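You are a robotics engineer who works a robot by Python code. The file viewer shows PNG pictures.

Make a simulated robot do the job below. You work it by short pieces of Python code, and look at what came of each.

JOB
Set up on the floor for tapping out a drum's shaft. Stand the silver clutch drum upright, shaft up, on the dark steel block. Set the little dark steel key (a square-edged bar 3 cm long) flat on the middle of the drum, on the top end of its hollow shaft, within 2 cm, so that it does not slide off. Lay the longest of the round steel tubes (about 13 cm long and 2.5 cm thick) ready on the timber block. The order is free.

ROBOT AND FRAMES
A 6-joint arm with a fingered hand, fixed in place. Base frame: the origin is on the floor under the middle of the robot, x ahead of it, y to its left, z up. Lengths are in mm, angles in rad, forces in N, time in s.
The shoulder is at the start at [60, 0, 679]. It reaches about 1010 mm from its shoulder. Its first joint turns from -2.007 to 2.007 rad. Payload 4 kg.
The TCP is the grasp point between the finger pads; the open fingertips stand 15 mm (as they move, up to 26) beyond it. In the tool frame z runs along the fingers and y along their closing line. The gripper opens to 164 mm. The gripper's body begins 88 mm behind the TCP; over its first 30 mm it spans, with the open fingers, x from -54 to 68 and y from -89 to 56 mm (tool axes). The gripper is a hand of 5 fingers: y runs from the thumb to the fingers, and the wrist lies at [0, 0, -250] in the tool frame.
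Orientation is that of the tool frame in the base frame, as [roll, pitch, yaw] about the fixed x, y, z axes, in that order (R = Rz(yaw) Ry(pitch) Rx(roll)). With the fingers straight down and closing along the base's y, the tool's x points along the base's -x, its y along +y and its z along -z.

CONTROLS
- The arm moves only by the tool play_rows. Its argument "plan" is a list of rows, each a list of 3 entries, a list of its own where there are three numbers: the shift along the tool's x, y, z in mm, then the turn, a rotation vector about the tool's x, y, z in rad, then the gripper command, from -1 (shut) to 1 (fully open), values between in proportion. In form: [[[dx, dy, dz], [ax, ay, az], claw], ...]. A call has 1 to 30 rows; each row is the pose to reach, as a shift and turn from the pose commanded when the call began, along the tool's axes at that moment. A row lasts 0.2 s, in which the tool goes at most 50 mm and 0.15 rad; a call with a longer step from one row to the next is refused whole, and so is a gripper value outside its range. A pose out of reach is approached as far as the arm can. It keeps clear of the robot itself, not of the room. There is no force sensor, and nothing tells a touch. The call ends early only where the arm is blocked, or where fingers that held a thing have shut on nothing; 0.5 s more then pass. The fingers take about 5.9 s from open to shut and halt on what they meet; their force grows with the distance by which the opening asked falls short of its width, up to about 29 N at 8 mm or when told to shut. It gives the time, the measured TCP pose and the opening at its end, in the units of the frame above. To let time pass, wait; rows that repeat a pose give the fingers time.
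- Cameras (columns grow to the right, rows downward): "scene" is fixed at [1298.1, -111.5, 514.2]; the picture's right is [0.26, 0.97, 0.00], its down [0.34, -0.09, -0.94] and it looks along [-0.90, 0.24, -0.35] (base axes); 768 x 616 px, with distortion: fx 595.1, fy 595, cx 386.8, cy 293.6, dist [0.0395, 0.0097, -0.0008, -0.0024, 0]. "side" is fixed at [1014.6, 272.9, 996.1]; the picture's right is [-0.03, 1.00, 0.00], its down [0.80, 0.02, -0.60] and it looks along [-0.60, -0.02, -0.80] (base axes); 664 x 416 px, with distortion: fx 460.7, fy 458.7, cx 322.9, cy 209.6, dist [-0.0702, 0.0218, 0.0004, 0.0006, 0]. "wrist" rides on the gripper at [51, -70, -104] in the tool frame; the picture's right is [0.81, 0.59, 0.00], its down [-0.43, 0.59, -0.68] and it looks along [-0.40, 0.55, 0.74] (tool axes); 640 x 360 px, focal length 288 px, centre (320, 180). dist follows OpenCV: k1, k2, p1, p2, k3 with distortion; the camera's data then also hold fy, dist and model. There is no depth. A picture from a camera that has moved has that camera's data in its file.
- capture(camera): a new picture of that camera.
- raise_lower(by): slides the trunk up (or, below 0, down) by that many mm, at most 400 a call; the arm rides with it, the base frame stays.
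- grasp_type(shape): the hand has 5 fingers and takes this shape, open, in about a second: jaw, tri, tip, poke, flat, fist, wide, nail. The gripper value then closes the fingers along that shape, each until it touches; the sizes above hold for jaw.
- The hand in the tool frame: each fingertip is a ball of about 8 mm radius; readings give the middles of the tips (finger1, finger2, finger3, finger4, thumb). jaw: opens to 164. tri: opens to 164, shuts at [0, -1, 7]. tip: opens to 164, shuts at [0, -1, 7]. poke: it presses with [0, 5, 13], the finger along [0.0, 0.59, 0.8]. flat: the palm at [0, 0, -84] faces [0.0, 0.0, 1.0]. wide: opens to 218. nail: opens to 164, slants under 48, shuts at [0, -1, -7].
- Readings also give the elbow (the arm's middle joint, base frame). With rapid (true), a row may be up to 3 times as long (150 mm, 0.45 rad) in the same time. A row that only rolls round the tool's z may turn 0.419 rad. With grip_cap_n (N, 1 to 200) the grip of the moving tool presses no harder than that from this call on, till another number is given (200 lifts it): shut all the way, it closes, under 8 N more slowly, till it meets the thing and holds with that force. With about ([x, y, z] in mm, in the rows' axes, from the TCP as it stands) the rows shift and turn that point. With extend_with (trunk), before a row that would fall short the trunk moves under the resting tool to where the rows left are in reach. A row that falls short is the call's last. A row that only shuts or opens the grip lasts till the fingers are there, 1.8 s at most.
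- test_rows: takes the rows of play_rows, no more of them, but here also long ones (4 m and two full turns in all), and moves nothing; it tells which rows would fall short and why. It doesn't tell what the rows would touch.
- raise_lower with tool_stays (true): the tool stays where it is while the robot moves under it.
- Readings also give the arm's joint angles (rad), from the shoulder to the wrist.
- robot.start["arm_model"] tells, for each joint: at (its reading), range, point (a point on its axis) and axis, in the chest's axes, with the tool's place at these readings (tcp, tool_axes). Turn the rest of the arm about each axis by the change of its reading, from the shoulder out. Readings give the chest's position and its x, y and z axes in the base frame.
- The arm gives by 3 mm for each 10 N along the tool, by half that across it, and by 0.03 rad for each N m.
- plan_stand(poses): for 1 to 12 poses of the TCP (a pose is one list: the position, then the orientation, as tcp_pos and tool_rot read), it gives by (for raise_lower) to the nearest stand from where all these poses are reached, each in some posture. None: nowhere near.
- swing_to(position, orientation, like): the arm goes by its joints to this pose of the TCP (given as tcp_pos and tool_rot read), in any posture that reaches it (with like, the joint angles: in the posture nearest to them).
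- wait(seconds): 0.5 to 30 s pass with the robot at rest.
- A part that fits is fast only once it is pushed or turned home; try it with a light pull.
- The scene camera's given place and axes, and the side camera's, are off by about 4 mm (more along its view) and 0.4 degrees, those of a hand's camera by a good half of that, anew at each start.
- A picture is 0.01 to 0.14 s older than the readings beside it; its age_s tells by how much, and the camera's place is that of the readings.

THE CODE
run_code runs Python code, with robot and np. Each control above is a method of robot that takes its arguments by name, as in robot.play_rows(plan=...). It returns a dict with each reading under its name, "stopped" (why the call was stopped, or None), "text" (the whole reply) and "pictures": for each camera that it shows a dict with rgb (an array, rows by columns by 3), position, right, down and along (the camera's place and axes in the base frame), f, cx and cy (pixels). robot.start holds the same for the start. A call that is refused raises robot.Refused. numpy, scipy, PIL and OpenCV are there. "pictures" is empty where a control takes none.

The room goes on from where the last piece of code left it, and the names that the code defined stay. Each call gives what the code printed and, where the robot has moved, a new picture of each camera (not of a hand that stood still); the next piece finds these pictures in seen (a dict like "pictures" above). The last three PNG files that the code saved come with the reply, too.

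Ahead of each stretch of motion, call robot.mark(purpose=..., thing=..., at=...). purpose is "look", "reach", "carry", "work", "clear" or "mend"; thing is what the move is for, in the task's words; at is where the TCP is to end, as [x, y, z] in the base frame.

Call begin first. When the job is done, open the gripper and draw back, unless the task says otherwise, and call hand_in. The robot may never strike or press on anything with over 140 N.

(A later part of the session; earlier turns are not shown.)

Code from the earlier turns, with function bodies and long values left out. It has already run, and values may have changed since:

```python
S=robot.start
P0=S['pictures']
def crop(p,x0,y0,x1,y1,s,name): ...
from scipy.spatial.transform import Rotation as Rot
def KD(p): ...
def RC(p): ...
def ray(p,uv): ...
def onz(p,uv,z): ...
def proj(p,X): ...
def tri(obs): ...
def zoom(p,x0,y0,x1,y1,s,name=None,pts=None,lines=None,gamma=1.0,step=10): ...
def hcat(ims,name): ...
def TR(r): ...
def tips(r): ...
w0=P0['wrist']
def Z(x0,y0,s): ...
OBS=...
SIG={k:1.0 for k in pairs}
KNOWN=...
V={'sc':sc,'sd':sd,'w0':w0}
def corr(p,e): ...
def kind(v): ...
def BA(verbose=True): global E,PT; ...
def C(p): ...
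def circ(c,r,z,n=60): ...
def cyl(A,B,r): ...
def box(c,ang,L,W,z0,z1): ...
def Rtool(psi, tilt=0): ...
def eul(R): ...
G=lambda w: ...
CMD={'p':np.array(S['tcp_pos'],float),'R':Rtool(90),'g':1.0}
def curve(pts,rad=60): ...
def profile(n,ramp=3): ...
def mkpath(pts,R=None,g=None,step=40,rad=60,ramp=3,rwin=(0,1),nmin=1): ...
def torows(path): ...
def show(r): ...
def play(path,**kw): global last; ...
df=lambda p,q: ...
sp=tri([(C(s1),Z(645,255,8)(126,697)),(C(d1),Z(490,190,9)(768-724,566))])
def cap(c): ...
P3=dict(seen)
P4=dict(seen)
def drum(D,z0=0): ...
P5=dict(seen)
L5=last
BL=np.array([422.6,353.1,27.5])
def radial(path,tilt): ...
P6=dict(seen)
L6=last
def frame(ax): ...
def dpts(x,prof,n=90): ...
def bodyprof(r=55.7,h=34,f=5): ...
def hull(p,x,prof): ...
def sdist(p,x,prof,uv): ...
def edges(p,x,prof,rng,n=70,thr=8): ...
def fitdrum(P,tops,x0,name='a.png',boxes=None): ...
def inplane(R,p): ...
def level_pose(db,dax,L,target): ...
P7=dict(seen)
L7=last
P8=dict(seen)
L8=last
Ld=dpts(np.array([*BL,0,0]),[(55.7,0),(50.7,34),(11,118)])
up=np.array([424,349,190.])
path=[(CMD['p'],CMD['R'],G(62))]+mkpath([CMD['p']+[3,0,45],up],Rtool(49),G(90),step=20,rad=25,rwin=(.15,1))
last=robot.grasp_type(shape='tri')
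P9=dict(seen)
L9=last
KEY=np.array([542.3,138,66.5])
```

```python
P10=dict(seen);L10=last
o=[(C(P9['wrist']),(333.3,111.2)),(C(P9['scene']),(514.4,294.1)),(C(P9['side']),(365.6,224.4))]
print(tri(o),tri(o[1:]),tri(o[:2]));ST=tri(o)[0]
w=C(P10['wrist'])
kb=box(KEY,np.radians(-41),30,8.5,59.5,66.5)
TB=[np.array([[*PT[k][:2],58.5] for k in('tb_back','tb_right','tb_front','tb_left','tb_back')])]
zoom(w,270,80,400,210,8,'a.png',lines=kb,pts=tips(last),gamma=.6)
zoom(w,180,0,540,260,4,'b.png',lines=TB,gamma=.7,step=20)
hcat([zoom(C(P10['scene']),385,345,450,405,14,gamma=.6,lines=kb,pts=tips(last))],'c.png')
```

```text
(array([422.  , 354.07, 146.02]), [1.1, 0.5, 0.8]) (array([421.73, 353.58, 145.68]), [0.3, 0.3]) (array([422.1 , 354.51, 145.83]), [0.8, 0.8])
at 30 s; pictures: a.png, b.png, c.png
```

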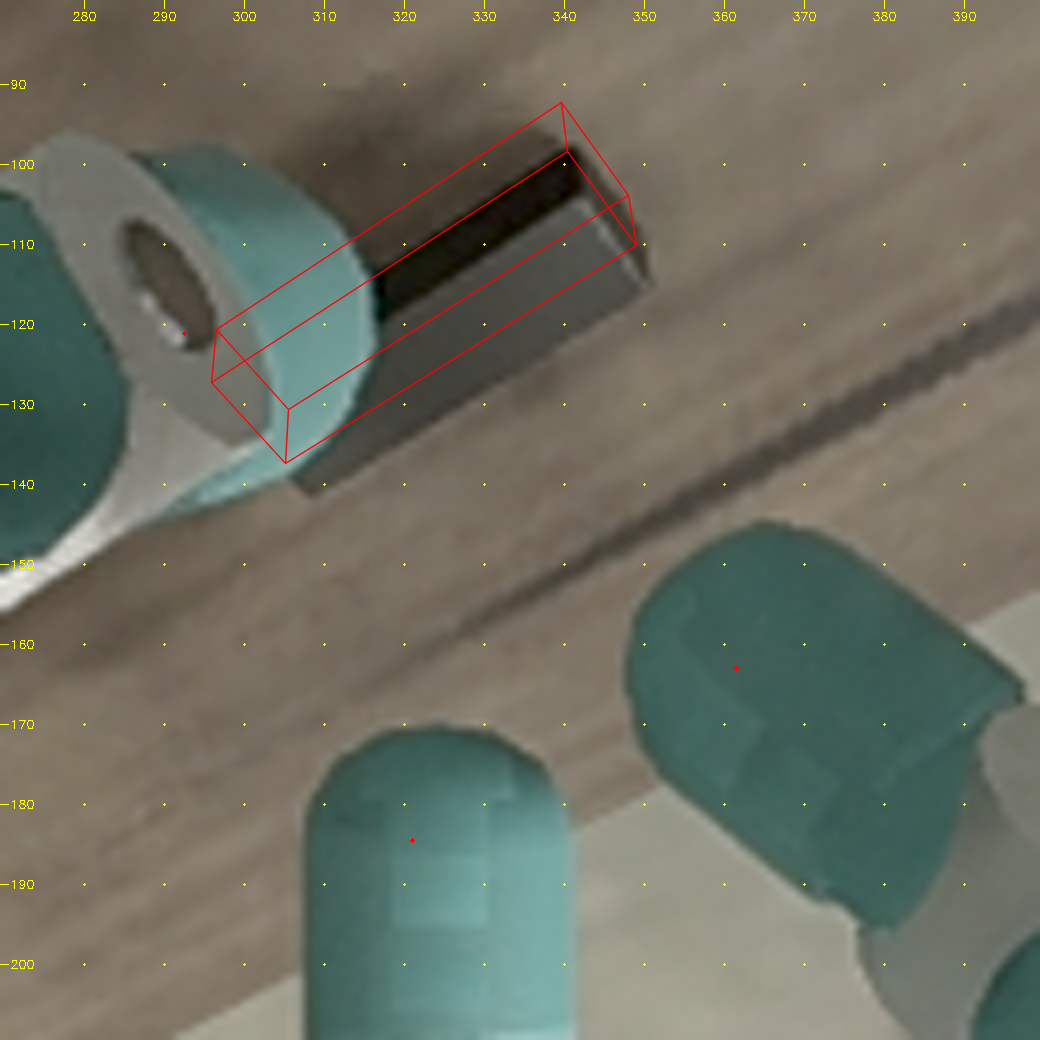

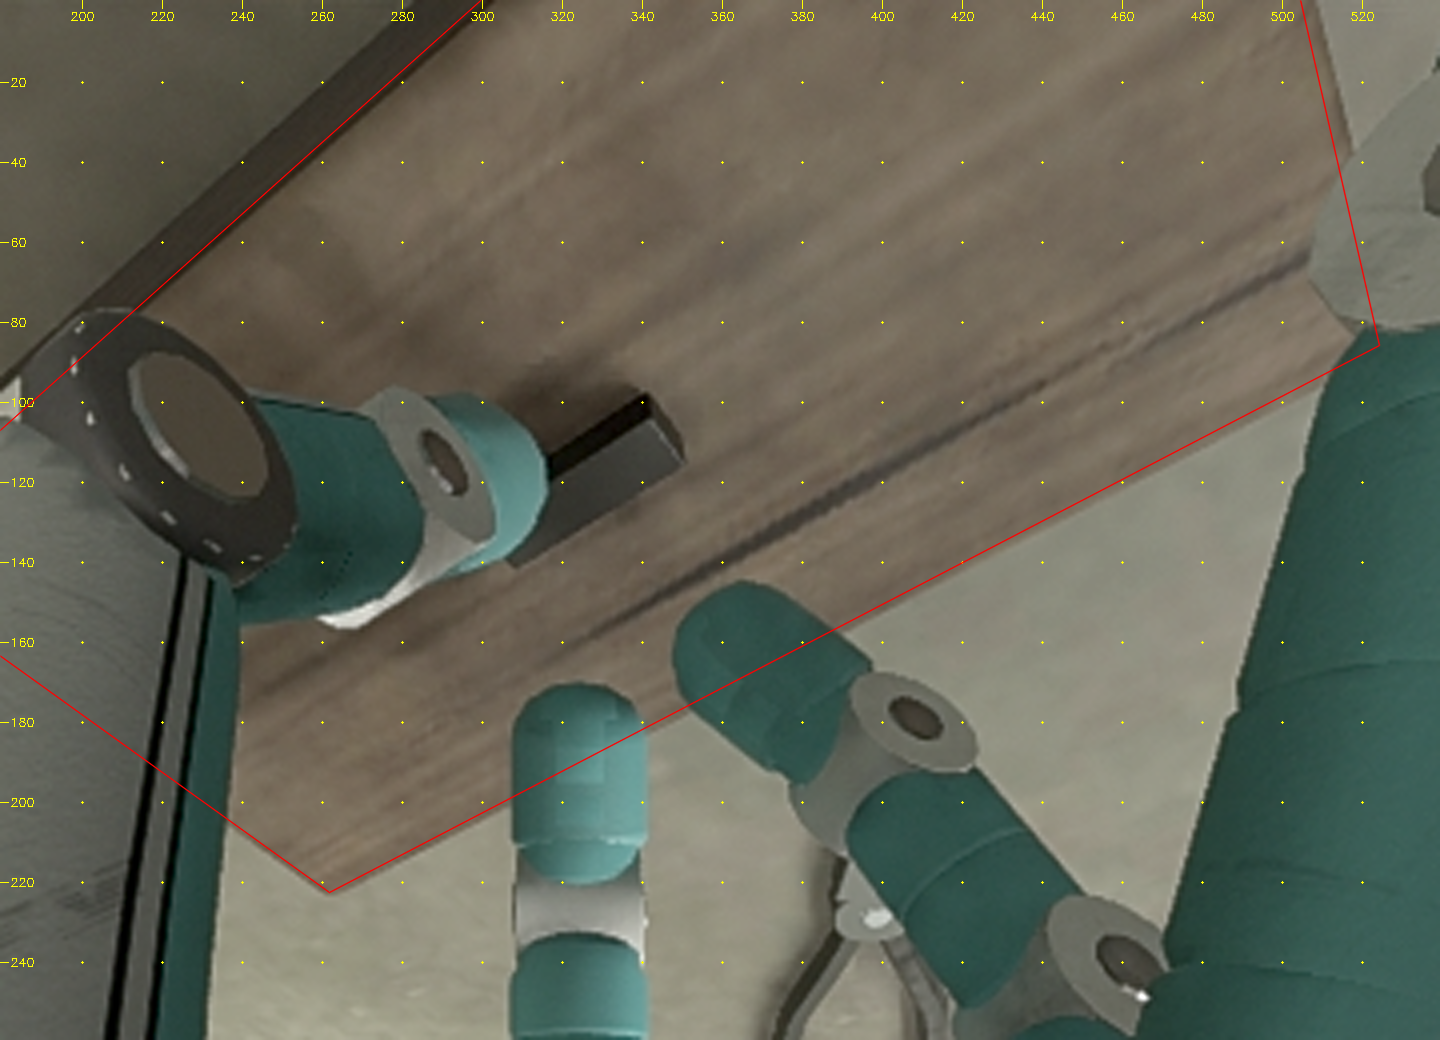

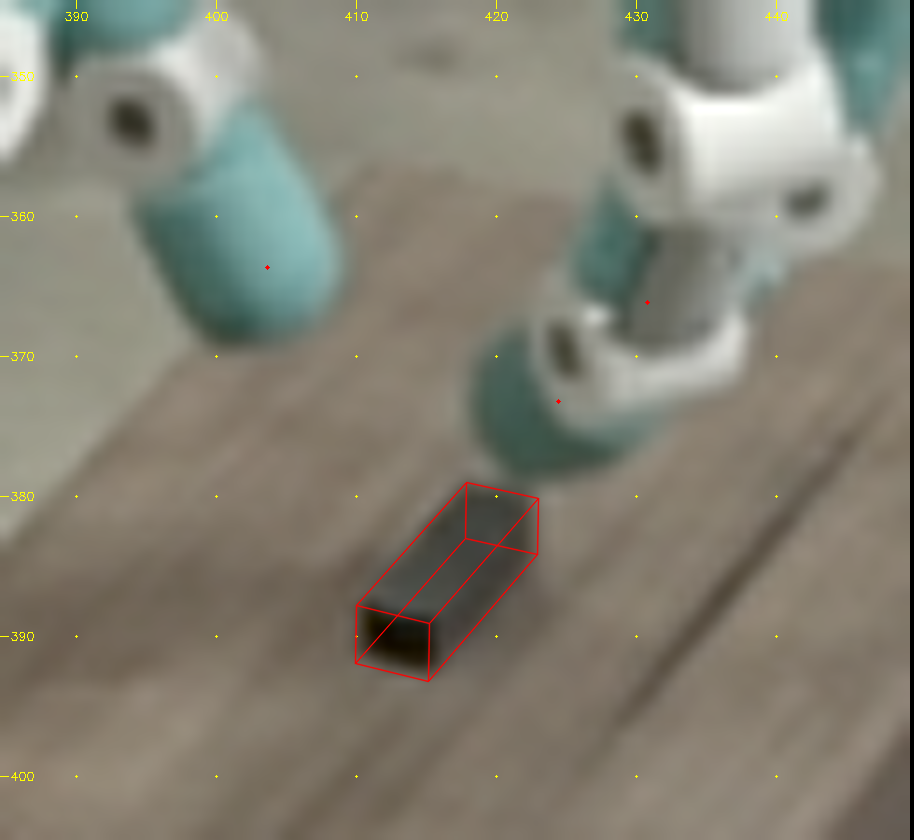

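```python
names=['spot1','rivet','h1','h2','h3','h4','h5','hub','spot3','spot4']
zoom(C(P9['wrist']),190,150,480,290,5,'a.png',pts=[PT[n] for n in names],gamma=.8,step=20)
print(dict(zip(names,proj(C(P9['wrist']),[PT[n] for n in names]).round(1).tolist())))
hcat([zoom(C(P3['scene']),700,265,730,290,14,gamma=.7),zoom(C(P3['side']),542,208,572,235,14,gamma=.7),zoom(C(P3['wrist']),215,20,265,60,10,pts=[sp[0]])],'b.png')
hcat([zoom(C(P10['wrist']),370,205,420,250,10,pts=[PT['rivet']]),zoom(C(w0),295,230,355,290,10,pts=tips(S))],'c.png')
```

```text
{'spot1': [292.5, 170.5], 'rivet': [221.1, 208.6], 'h1': [272.5, 230.1], 'h2': [353.8, 213.6], 'h3': [351.8, 231.8], 'h4': [427.4, 231.6], 'h5': [451.7, 248.7], 'hub': [311.6, 236.7], 'spot3': [344.4, 239.1], 'spot4': [503.9, 146.0]}
at 30 s; pictures: a.png, b.png, c.png
```

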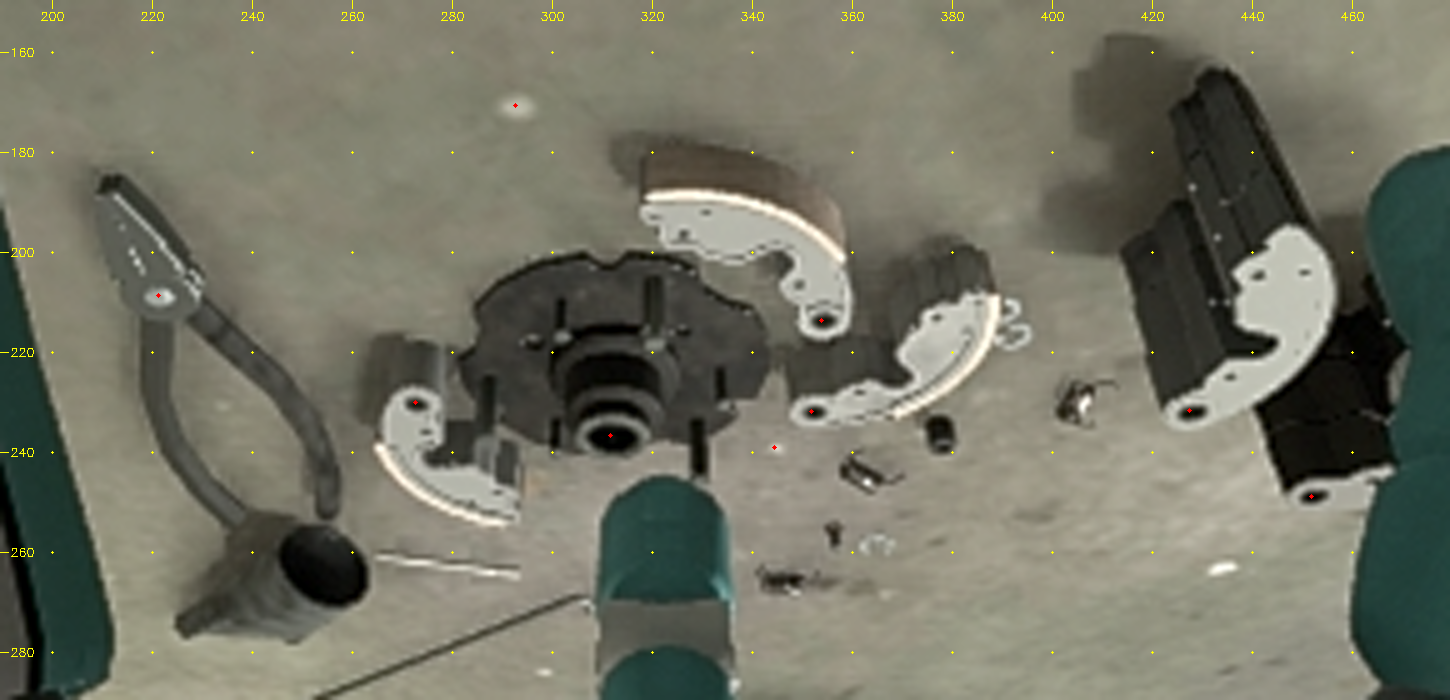

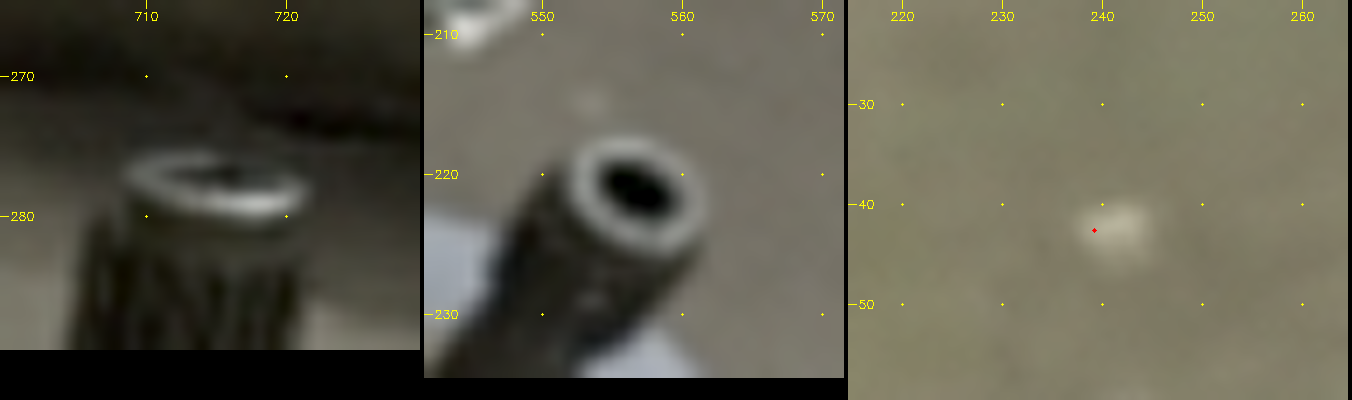

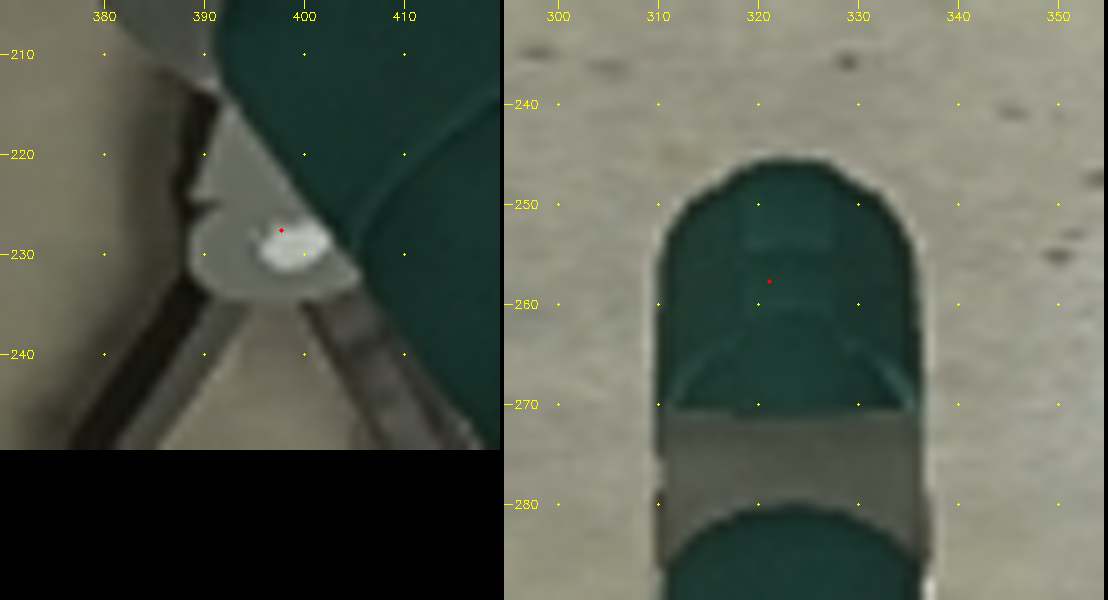

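```python
V.pop('w1',None);V.update({'w3':P3['wrist'],'w4':P4['wrist'],'w9':P9['wrist'],'w10':P10['wrist']})
a=Z(190,150,5)
for n,XY in {'spot1':(516,107),'rivet':(158,297),'h1':(415,403),'h2':(824,320),'h3':(813,411),'h4':(1192,411),'h5':(1313,496),'hub':(612,437),'spot3':(775,448),'spot5':(1222,569)}.items(): OBS[n][1]['w9']=a(*XY)
OBS['rivet'][1]['w10']=(399.1,229.2)
OBS['tb_front'][1]['w10']=(261.8,222.8)
OBS['sp7']=(0,{'sc':Z(645,255,8)(126,697),'sd':Z(490,190,9)(44,566),'w3':(241.2,42.5)});SIG['sp7']=.6
OBS['shaft3']=(None,{'sc':(715,277.7),'sd':(556.7,221.3),'w3':(385.6,167.9),'w4':Z(140,0,4)(851,884)});SIG['shaft3']=.6
OBS['shaft9']=(None,{'w9':(333.3,111.2),'sc':(514.4,294.1),'sd':(365.6,224.4)})
k=Z(270,80,8)
OBS['k1']=(None,{'w10':k(583,197),'sc':(417.8,379.1)});OBS['k2']=(None,{'w10':k(652,290),'sc':(423,380.1)});OBS['k3']=(None,{'w10':k(310,497),'sc':(415.7,388.5)})
for n in('k1','k2','k3'):SIG[n]=.6
KNOWN=KNOWN[:9]
for v,L,t,uv in(('w0',S,[-52.9,72.8,7],(323.1,257.3)),('w9',L9,[-52.9,72.8,7],(323.0,257)),('w10',L10,[-12.7,17.5,7],(324.3,185.3))):
    p_,R_=TR(L);KNOWN+= [(v,p_+R_@t,uv)]*2
BA()
e=PT['k3']-PT['k2'];print(np.linalg.norm(e),np.degrees(np.arctan2(e[1],e[0])),np.linalg.norm(PT['k1']-PT['k2']),(PT['k1']+PT['k3'])/2)
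w=C(P10['wrist']);zt=np.mean([PT[n][2] for n in('k1','k2','k3')])
K=[onz(w,OBS[n][1]['w10'],zt) for n in('k1','k2','k3')];KEY=(K[0]+K[2])/2;e=K[2]-K[1];ka=np.arctan2(e[1],e[0]);print(KEY,np.degrees(ka),np.linalg.norm(e),np.linalg.norm(K[0]-K[1]))
for h in(5,6,7,8):print(h,proj(w,K[0]-[0,0,h]),k(574,143))
```

```text
rms 0.4945928867293945
[[-0.09  1.81  2.31  0.14  0.05 -0.22]
 [-1.22 -0.84  0.38  0.08 -0.18  0.18]
 [-1.82 -0.09  2.3   0.27 -0.2   0.04]]
spot1 [599.93 350.69   0.08] [[0.1, 0.1], [-0.0, 0.1], [-0.0, -0.3], [0.1, 0.0]]
spot2 [411.   558.45  -0.06] [[0.0, -0.1], [-0.2, 0.0], [0.0, 0.1]]
spot3 [733.45 463.54   0.02] [[0.1, 0.1], [0.0, -0.2], [-0.1, -0.2], [0.1, 0.0]]
spot4 [499.16 604.06   0.  ] [[-0.0, 0.0], [0.0, 0.0]]
spot5 [769.49 651.5    0.  ] [[0.1, -0.1], [0.0, 0.2], [-0.2, -0.1]]
spot6 [679.51 769.15  -0.03] [[-0.0, -0.1], [-0.1, 0.1]]
rivet [689.14 259.2   10.21] [[0.1, -0.3], [0.1, 0.1], [-0.2, 0.0], [0.1, 0.3], [-0.2, -0.5]]
h1 [710.12 339.12  19.66] [[-0.0, 0.1], [0.0, -0.1], [-0.1, -0.2], [0.2, 0.1]]
h2 [644.12 450.22  19.77] [[-0.1, 0.2], [-0.0, -0.1], [0.3, 0.1], [-0.1, 0.2]]
h3 [686.62 460.48  19.51] [[-0.0, 0.0], [-0.0, 0.1], [0.2, -0.1], [-0.0, 0.1]]
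h4 [614.   540.09  59.39] [[-0.1, 0.1], [0.0, 0.1], [0.1, -0.0], [-0.0, 0.1]]
h5 [642.28 592.7   59.71] [[-0.1, 0.0], [0.1, 0.2], [0.1, -0.0], [-0.0, 0.1]]
hub [696.21 398.47  32.42] [[-0.1, 0.0], [-0.1, 0.1], [0.1, 0.1], [-0.0, 0.0]]
shafttop [348.65 727.88 117.37] [[-0.0, -0.0], [0.0, 0.0]]
st_back [361.9  340.57  26.6 ] [[0.1, 0.0], [-0.1, -0.1]]
st_right [436.55 413.9   27.05] [[-0.1, -0.0], [0.1, 0.1]]
st_front [484.75 366.12  27.36] [[0.1, 0.1], [-0.2, -0.1]]
st_front_b [482.25 366.66   0.14] [[-0.1, 0.2], [0.1, -0.1]]
st_left_b [408.52 292.34   0.25] [[-0.1, 0.3], [0.1, -0.2]]
tb_back [434.36 163.86  57.36] [[0.3, 0.1], [-0.3, -0.3]]
tb_right [503.11 240.72  58.8 ] [[0.1, 0.0], [-0.1, -0.1]]
tb_front [651.55 113.3   57.54] [[-0.3, 0.2], [-0.8, -0.2], [0.5, 0.1]]
tb_left [585.24  36.34  57.8 ] [[0.1, 0.0], [-0.1, -0.1]]
tb_front_b [649.14 113.32   0.3 ] [[-0.1, 0.2], [0.2, -0.2]]
tb_left_b [584.1   36.72   0.53] [[-0.0, 0.5], [0.2, -0.5]]
tb_right_b [501.25 241.2    0.51] [[-0.4, 0.5], [0.6, -0.1]]
key [543.52 138.11  66.57] [[-0.0, -0.0], [0.1, 0.0]]
sp7 [397.23 694.59   0.02] [[0.2, 0.1], [0.2, 0.0], [-0.1, -0.1]]
shaft3 [378.88 812.11 117.57] [[-0.0, -0.2], [0.2, 0.0], [-0.1, -0.1], [0.0, -0.0]]
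shaft9 [422.39 353.65 145.76] [[0.0, -0.0], [-0.1, -0.1], [0.1, 0.2]]
k1 [530.51 144.64  67.51] [[-0.1, -0.0], [0.3, -0.1]]
k2 [535.96 151.06  67.71] [[-0.1, -0.0], [0.2, -0.1]]
k3 [557.65 132.1   67.88] [[-0.0, -0.0], [0.0, -0.0]]
28.80942612897424 -41.14942505580787 8.425813572659685 [544.08 138.37  67.69]
[544.1  138.39  67.7 ] -41.03867985713256 28.9039390838016 8.510221847864866
5 [[341.86  99.62]] (341.3125, 97.4375)
6 [[341.75  98.73]] (341.3125, 97.4375)
7 [[341.64  97.85]] (341.3125, 97.4375)
8 [[341.53  96.98]] (341.3125, 97.4375)
at 30 s; pictures: none, as the robot has not moved
```

```python
def aim(target): return np.array(target,float)-(np.array(last['tcp_pos'])-CMD['p'])
tg=np.array([KEY[0],KEY[1],75.2])+1.2*Rtool(49)[:,1]
play(mkpath([aim(tg)],None,G(19),step=9))
P11=None
```

```text
{'stopped': None, 't': 32.0, 'tcp_pos': [545.5, 139.2, 76.6], 'tool_rot': [3.141, -0.004, 2.428], 'grip_width': 18.5, 'shape': 'tri', 'fingertips': [[110.2, -35.8, -7.5], [9.4, 13.2, 7.0], [-10.1, 14.0, 5.8], [-109.9, -36.0, -8.6], [-0.5, -16.3, 5.9]], 'joint angles': [-0.276, 0.874, 0.0, 1.822, 0.009, 0.443, -0.588], "joints allow a turn about the tool's z of": [3.491, -2.443], 'trunk travel left (down, up)': [-7.0, 983.0], 'chest position': [1.3, 1.3, 479.1]}
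rows 6 err [ 1.51 -0.4   3.6 ] [0.18 0.15 0.11]
at 32 s; pictures: scene, wrist, side
```

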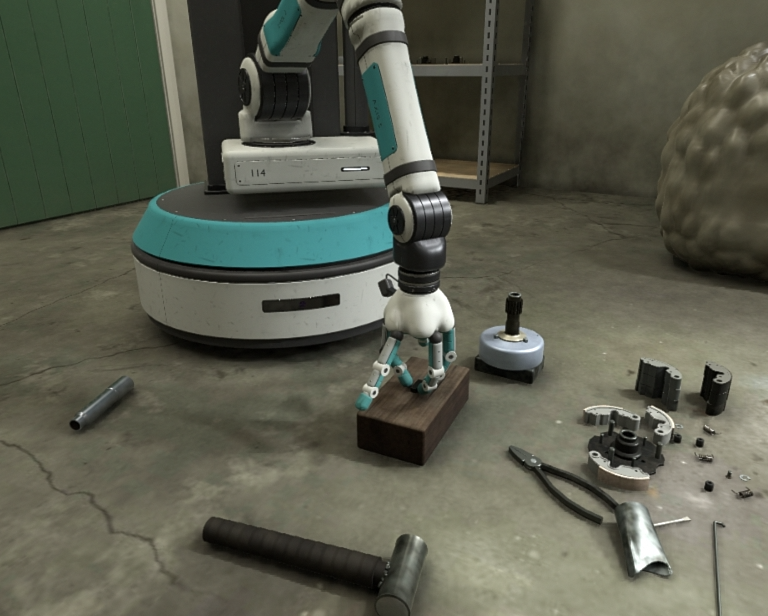

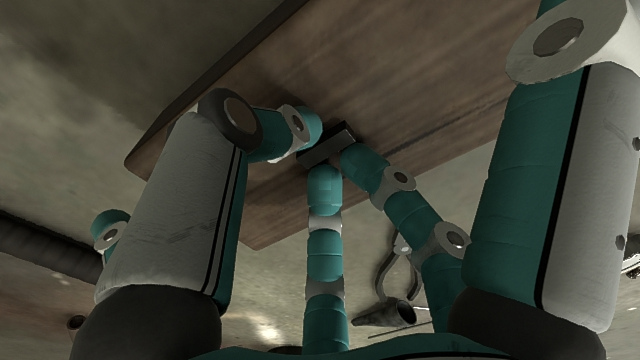

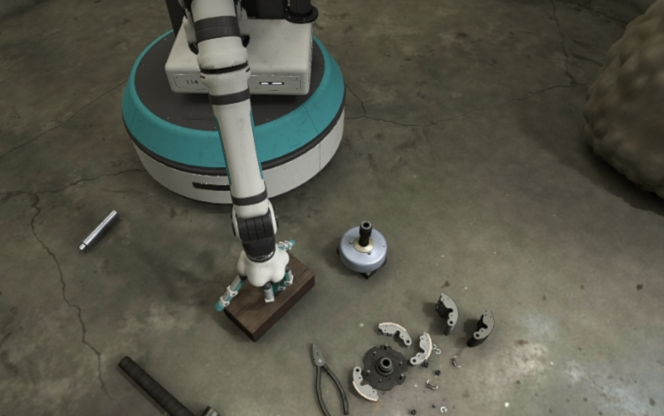

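```python
P11=dict(seen);L11=last
kb=box(KEY,ka,29,8.5,60.3,67.7)
hcat([zoom(C(P11['wrist']),270,90,390,210,7,lines=kb,pts=tips(last),gamma=.6),zoom(C(P11['scene']),390,355,445,405,14,gamma=.6,pts=tips(last))],'a.png')
print(tips(last))
```

```text
[[438.77 184.24  84.52]
 [547.02 155.35  69.65]
 [562.28 143.19  70.77]
 [605.04  40.02  84.74]
 [535.19 126.57  70.69]]
at 32 s; pictures: a.png
```

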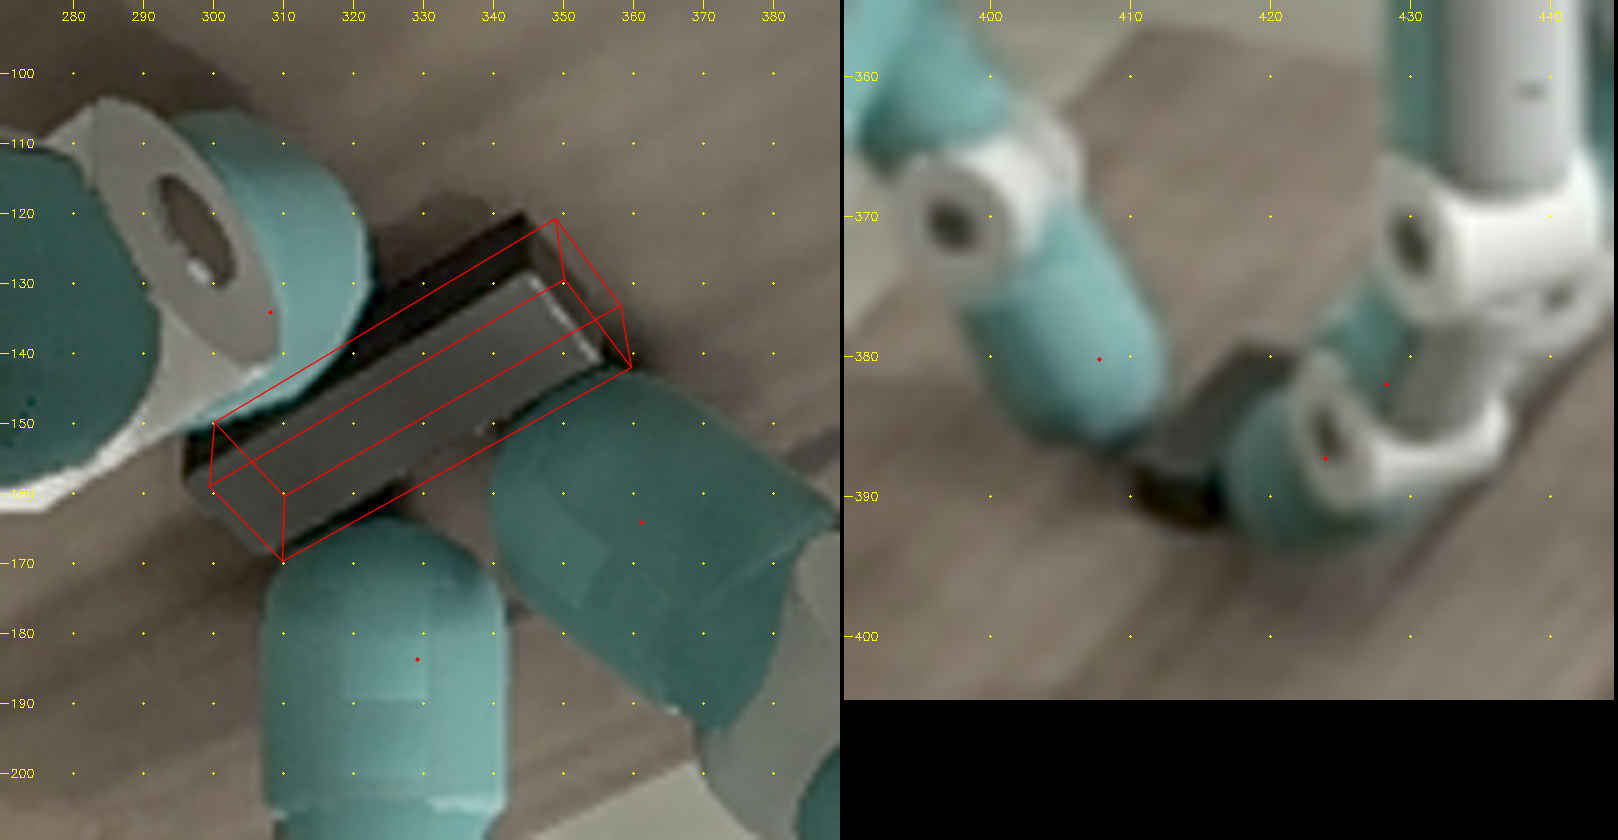

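```python
p=CMD['p']+[0.3,-0.3,-1.6]
play([(p,CMD['R'],G(19)),(p,CMD['R'],-1)],grip_cap_n=8)
```

```text
{'stopped': None, 't': 33.7, 'tcp_pos': [545.5, 138.0, 75.5], 'tool_rot': [3.139, -0.004, 2.428], 'grip_width': 8.2, 'shape': 'tri', 'fingertips': [[100.1, -31.6, -1.0], [6.6, 9.2, 5.5], [-7.3, 8.4, 6.1], [-100.2, -33.5, -1.3], [-0.1, -10.8, 5.4]], 'joint angles': [-0.274, 0.874, 0.0, 1.822, 0.01, 0.442, -0.592], "joints allow a turn about the tool's z of": [3.491, -2.443], 'trunk travel left (down, up)': [-7.0, 983.0], 'chest position': [0.4, 0.3, 478.5]}
rows 2 err [ 1.21 -1.3   4.1 ] [0.26 0.08 0.11]
at 34 s; pictures: scene, wrist, side
```

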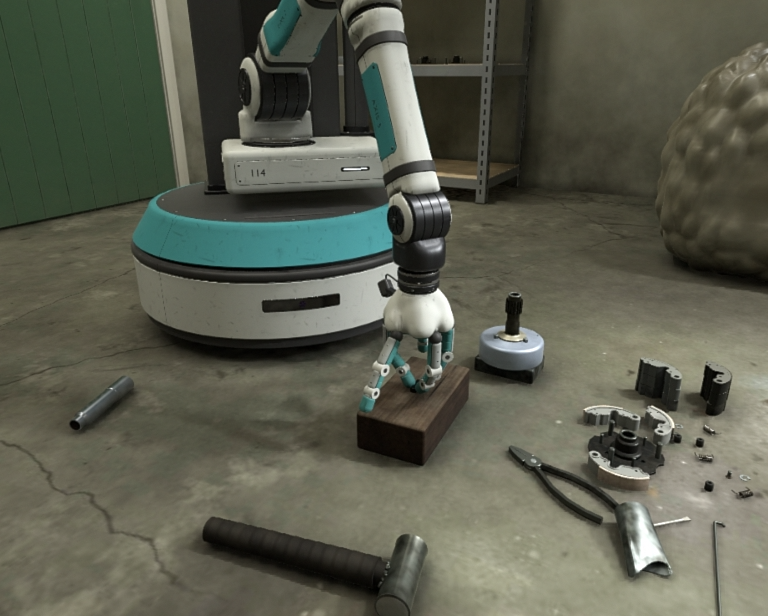

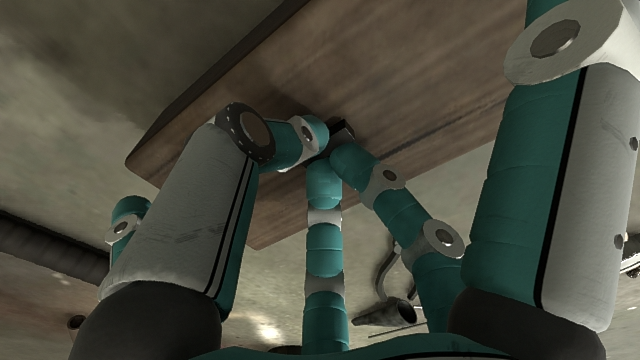

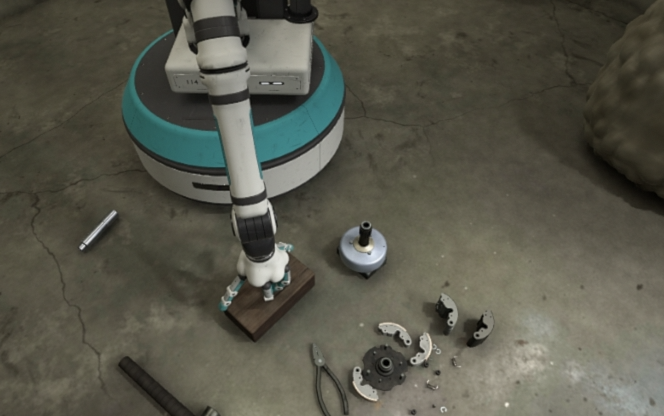

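```python
P12=dict(seen);L12=last;C12=CMD['p'].copy()
ST=PT['shaft9']
robot.mark(purpose='carry',thing='little dark steel key',at=[423,354,161])
play(mkpath([CMD['p']+[0,0,35]],step=9))
P13=None
```

```text
{'stopped': 'stopped in row 7: the held thing left the tool; the commanded pose is now the measured one', 't': 35.7, 'tcp_pos': [545.2, 136.8, 108.5], 'tool_rot': [3.141, -0.004, 2.428], 'grip_width': 0.0, 'shape': 'tri', 'fingertips': [[112.5, -35.9, -10.7], [5.9, 6.0, 9.6], [-6.4, 5.9, 10.1], [-112.1, -37.8, -9.8], [0.1, -5.8, 6.8]], 'joint angles': [-0.274, 0.796, 0.0, 1.855, 0.007, 0.49, -0.59], "joints allow a turn about the tool's z of": [3.491, -2.443], 'trunk travel left (down, up)': [-7.0, 983.0], 'chest position': [0.5, 0.4, 478.5], 'stopped in row 7': 'the held thing left the tool; the commanded pose is now the measured one'}
rows 7 err [ 0.91 -2.5   2.1 ] [0.18 0.15 0.11]
at 36 s; pictures: scene, wrist, side
```

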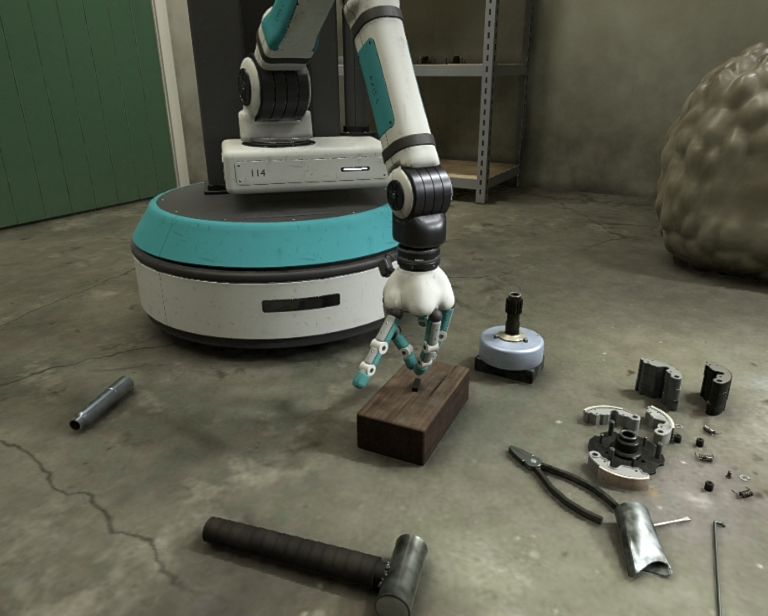

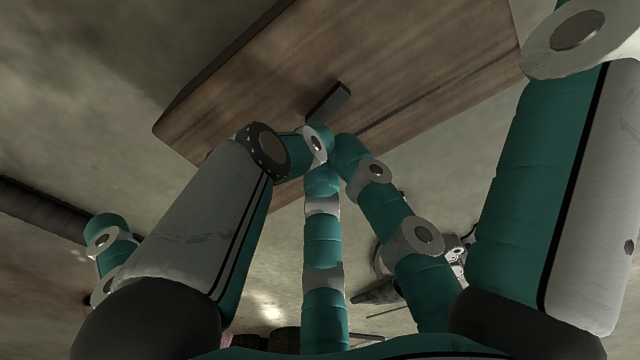

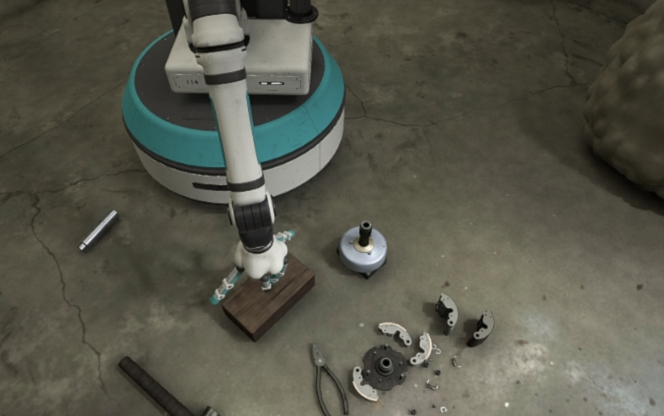

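```python
P13=dict(seen);L13=last
hcat([zoom(C(P['wrist']),280,100,380,200,7,gamma=.6) for P in (P12,P13)],'a.png')
hcat([zoom(C(P13['scene']),385,340,445,400,14,gamma=.6)],'b.png')
```

```text
at 36 s; pictures: a.png, b.png
```

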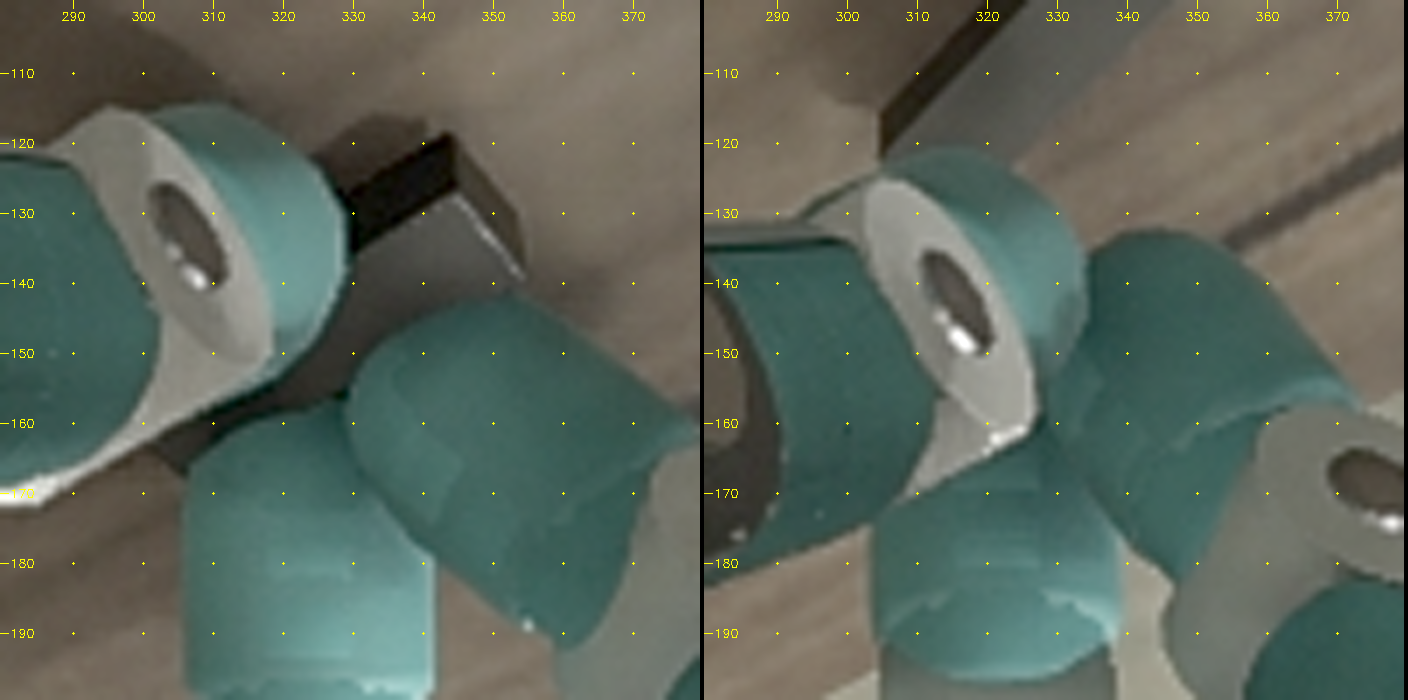

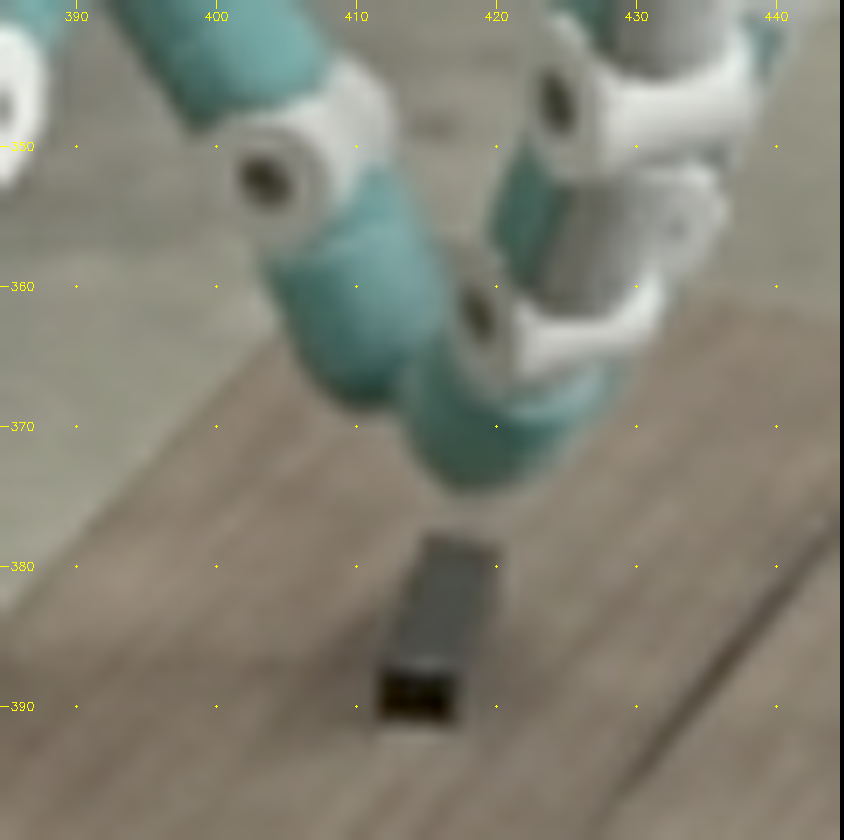

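```python
CMD['p'],CMD['R']=TR(last)
zoom(C(P13['wrist']),290,65,370,135,12,'a.png',gamma=.6)
```

```text
at 36 s; pictures: a.png
```

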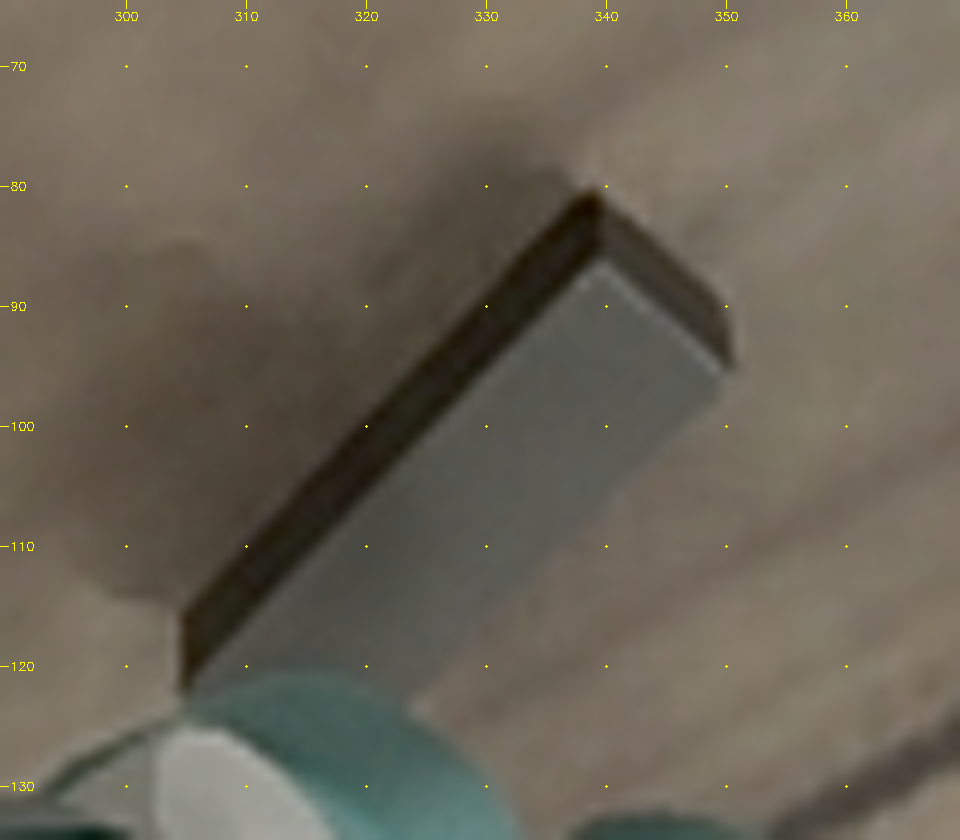

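```python
k=Z(290,65,12);w=C(P13['wrist'])
K=[onz(w,k(*q),67.5) for q in((601,258),(735,376),(182,703))]
KEY=(K[1]+K[2])/2;e=K[2]-K[0];ka=np.arctan2(e[1],e[0]);print(KEY,np.degrees(ka),np.linalg.norm(e),np.linalg.norm(K[0]-K[1]))
k=Z(385,340,14);K2=[onz(C(P13['scene']),k(*q),67.5) for q in((424,534),(500,542),(455,672),(378,665))];print(np.mean(K2,0))
psi=np.degrees(ka)+90
robot.mark(purpose='mend',thing='little dark steel key',at=[KEY[0],KEY[1],63])
last=robot.grasp_type(shape='nail');show(last);CMD['g']=1.
Rk=Rtool(psi);tg=np.array([KEY[0],KEY[1],92])+1.0*Rk[:,1]
play(mkpath([tg],Rk,G(20),nmin=24),grip_cap_n=200)
```

```text
[541.05 137.83  67.5 ] -27.356044158565016 29.20252647383995 8.309783527948905
[540.08 138.06  67.5 ]
{'stopped': None, 't': 36.6, 'tcp_pos': [545.1, 136.8, 108.4], 'tool_rot': [3.141, -0.004, 2.428], 'grip_width': 157.0, 'shape': 'nail', 'fingertips': [[112.3, -35.8, -10.3], [48.5, 67.5, 10.5], [-51.8, 69.8, 8.0], [-109.5, -34.5, -7.4], [0.0, -85.5, 8.5]], 'joint angles': [-0.274, 0.796, 0.0, 1.855, 0.007, 0.49, -0.59], 'trunk travel left (down, up)': [-7.0, 983.0], 'chest position': [0.5, 0.4, 478.5]}
{'stopped': None, 't': 41.6, 'tcp_pos': [542.7, 139.7, 90.9], 'tool_rot': [-3.139, -0.001, 2.657], 'grip_width': 20.9, 'shape': 'nail', 'fingertips': [[111.1, -36.9, -8.9], [10.8, 14.2, -8.1], [-11.2, 14.4, -7.9], [-109.6, -35.9, -8.1], [-0.2, -18.0, -6.0]], 'joint angles': [-0.281, 0.831, 0.0, 1.848, 0.005, 0.463, -0.812], "joints allow a turn about the tool's z of": [3.84, -2.094], 'trunk travel left (down, up)': [-7.0, 983.0], 'chest position': [0.5, 0.4, 478.5]}
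rows 24 err [ 1.19  0.98 -1.1 ] [-0.11  0.12 -0.41]
at 42 s; pictures: scene, wrist, side
```

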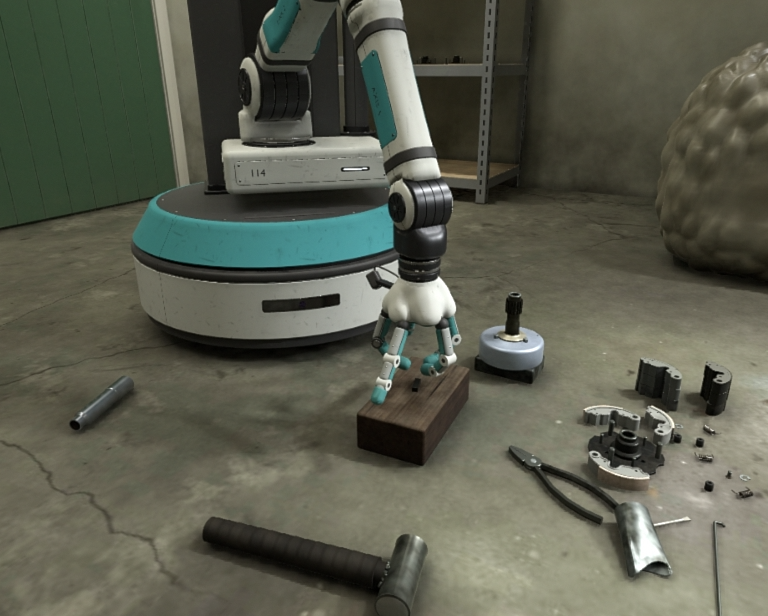

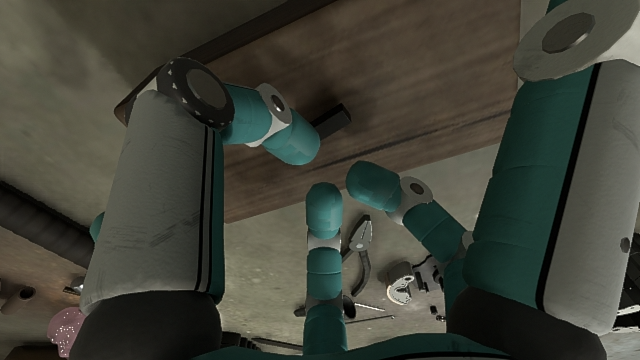

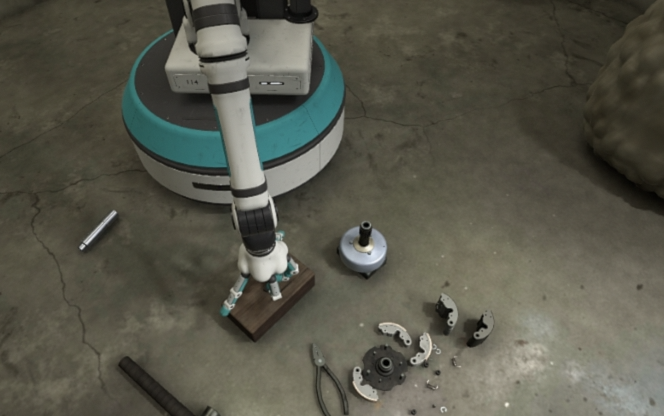

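```python
P14=dict(seen);L14=last
kb=box(KEY,ka,29,8.4,60.3,67.5)
hcat([zoom(C(P14['wrist']),230,70,440,250,4,lines=kb,pts=tips(last),gamma=.6,step=20),zoom(C(P14['scene']),365,320,470,410,8,gamma=.6,pts=tips(last))],'a.png')
print(tips(last))
```

```text
[[427.22 158.82 100.01]
 [539.78 157.31  98.97]
 [559.34 147.24  98.75]
 [622.97  56.89  98.98]
 [534.5  123.69  96.95]]
at 42 s; pictures: a.png
```

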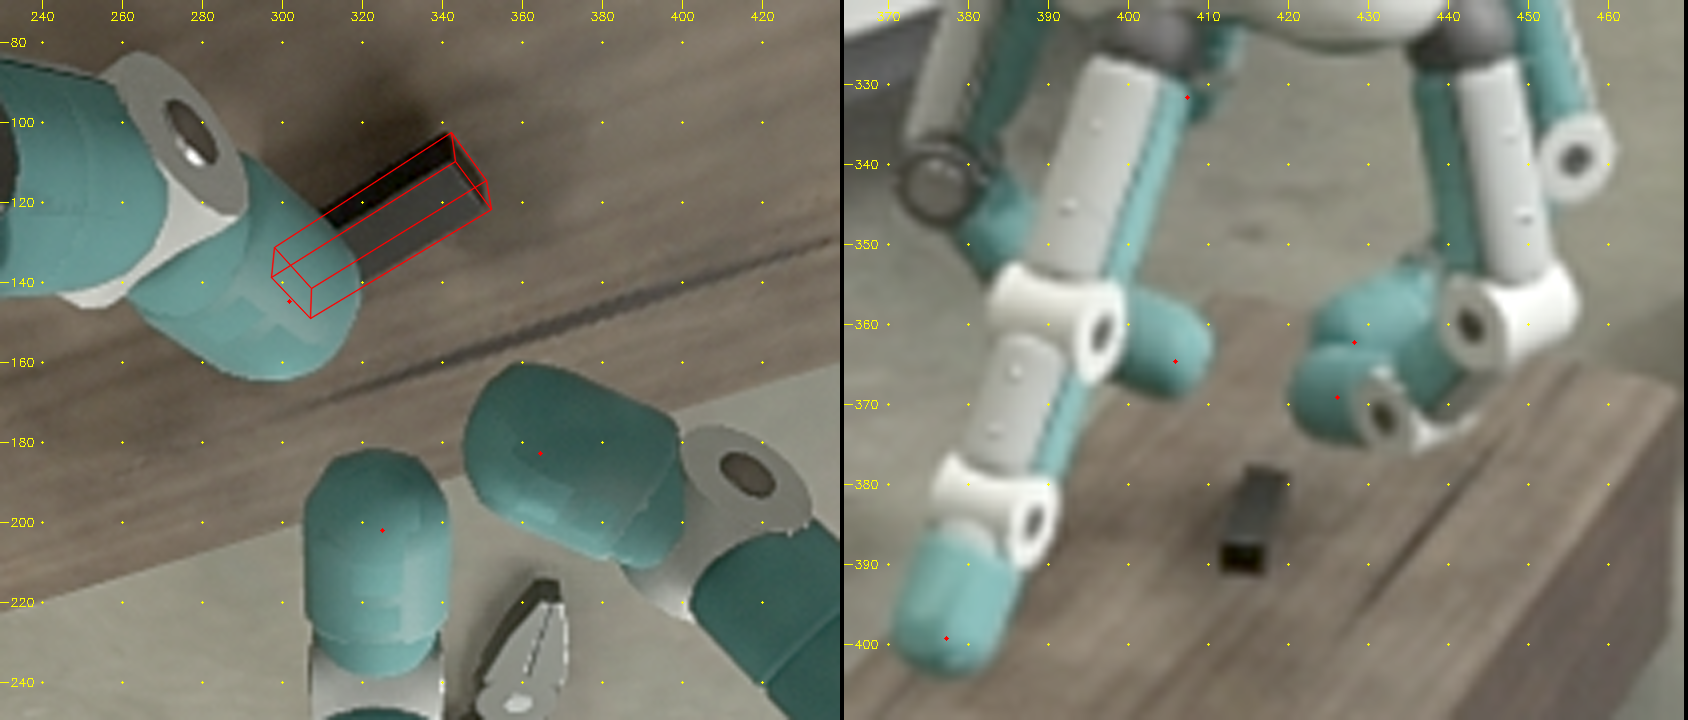

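```python
prs=[(P0,S),(P3,None),(P5,L5),(P6,L6),(P7,L7),(P8,L8),(P9,L9),(P10,L10),(P11,L11),(P12,L12),(P13,L13),(P14,L14)]
ps=[];Ms=[]
for P,L in prs:
    if L is None: continue
    p_,R_=TR(L);ps.append(R_.T@(P['wrist']['position']-p_));Ms.append(RC(P['wrist'])@R_)
print(np.mean(ps,0),np.std(ps,0))
Mt=Rot.from_matrix(Ms).mean().as_matrix();pt=np.mean(ps,0)
def WT(p):
    q=dict(p);q['position']=pt;q['right'],q['down'],q['along']=Mt;return C(q)
wt=WT(P14['wrist']);k=Z(230,70,4)
k1=onz(wt,k(451,161),91-67.5);k2=onz(wt,k(486,207),91-67.5);print(k1,k2)
kc=(k1+k2)/2-[14.5,0,0];print('key in tool',kc)
d=np.array([kc[0],kc[1]+1.3,30.0])
p=CMD['p']+CMD['R']@d
play(mkpath([p],step=8))
```

```text
[  49.28  -70.38 -104.34] [0.75 0.8  0.86]
[14.67 -6.44 23.5 ] [14.74  1.55 23.5 ]
key in tool [ 0.21 -2.45 23.5 ]
{'stopped': None, 't': 43.1, 'tcp_pos': [542.2, 138.7, 61.9], 'tool_rot': [-3.139, -0.003, 2.657], 'grip_width': 20.9, 'shape': 'nail', 'fingertips': [[111.1, -36.9, -8.9], [10.8, 14.2, -8.1], [-11.2, 14.4, -7.9], [-109.6, -35.9, -8.1], [-0.2, -18.0, -6.0]], 'joint angles': [-0.278, 0.902, 0.0, 1.819, 0.005, 0.421, -0.815], "joints allow a turn about the tool's z of": [3.84, -2.094], 'trunk travel left (down, up)': [-7.0, 983.0], 'chest position': [0.5, 0.4, 478.5]}
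rows 6 err [ 1.4  0.9 -0.1] [-0.05  0.22 -0.41]
at 43 s; pictures: scene, wrist, side
```

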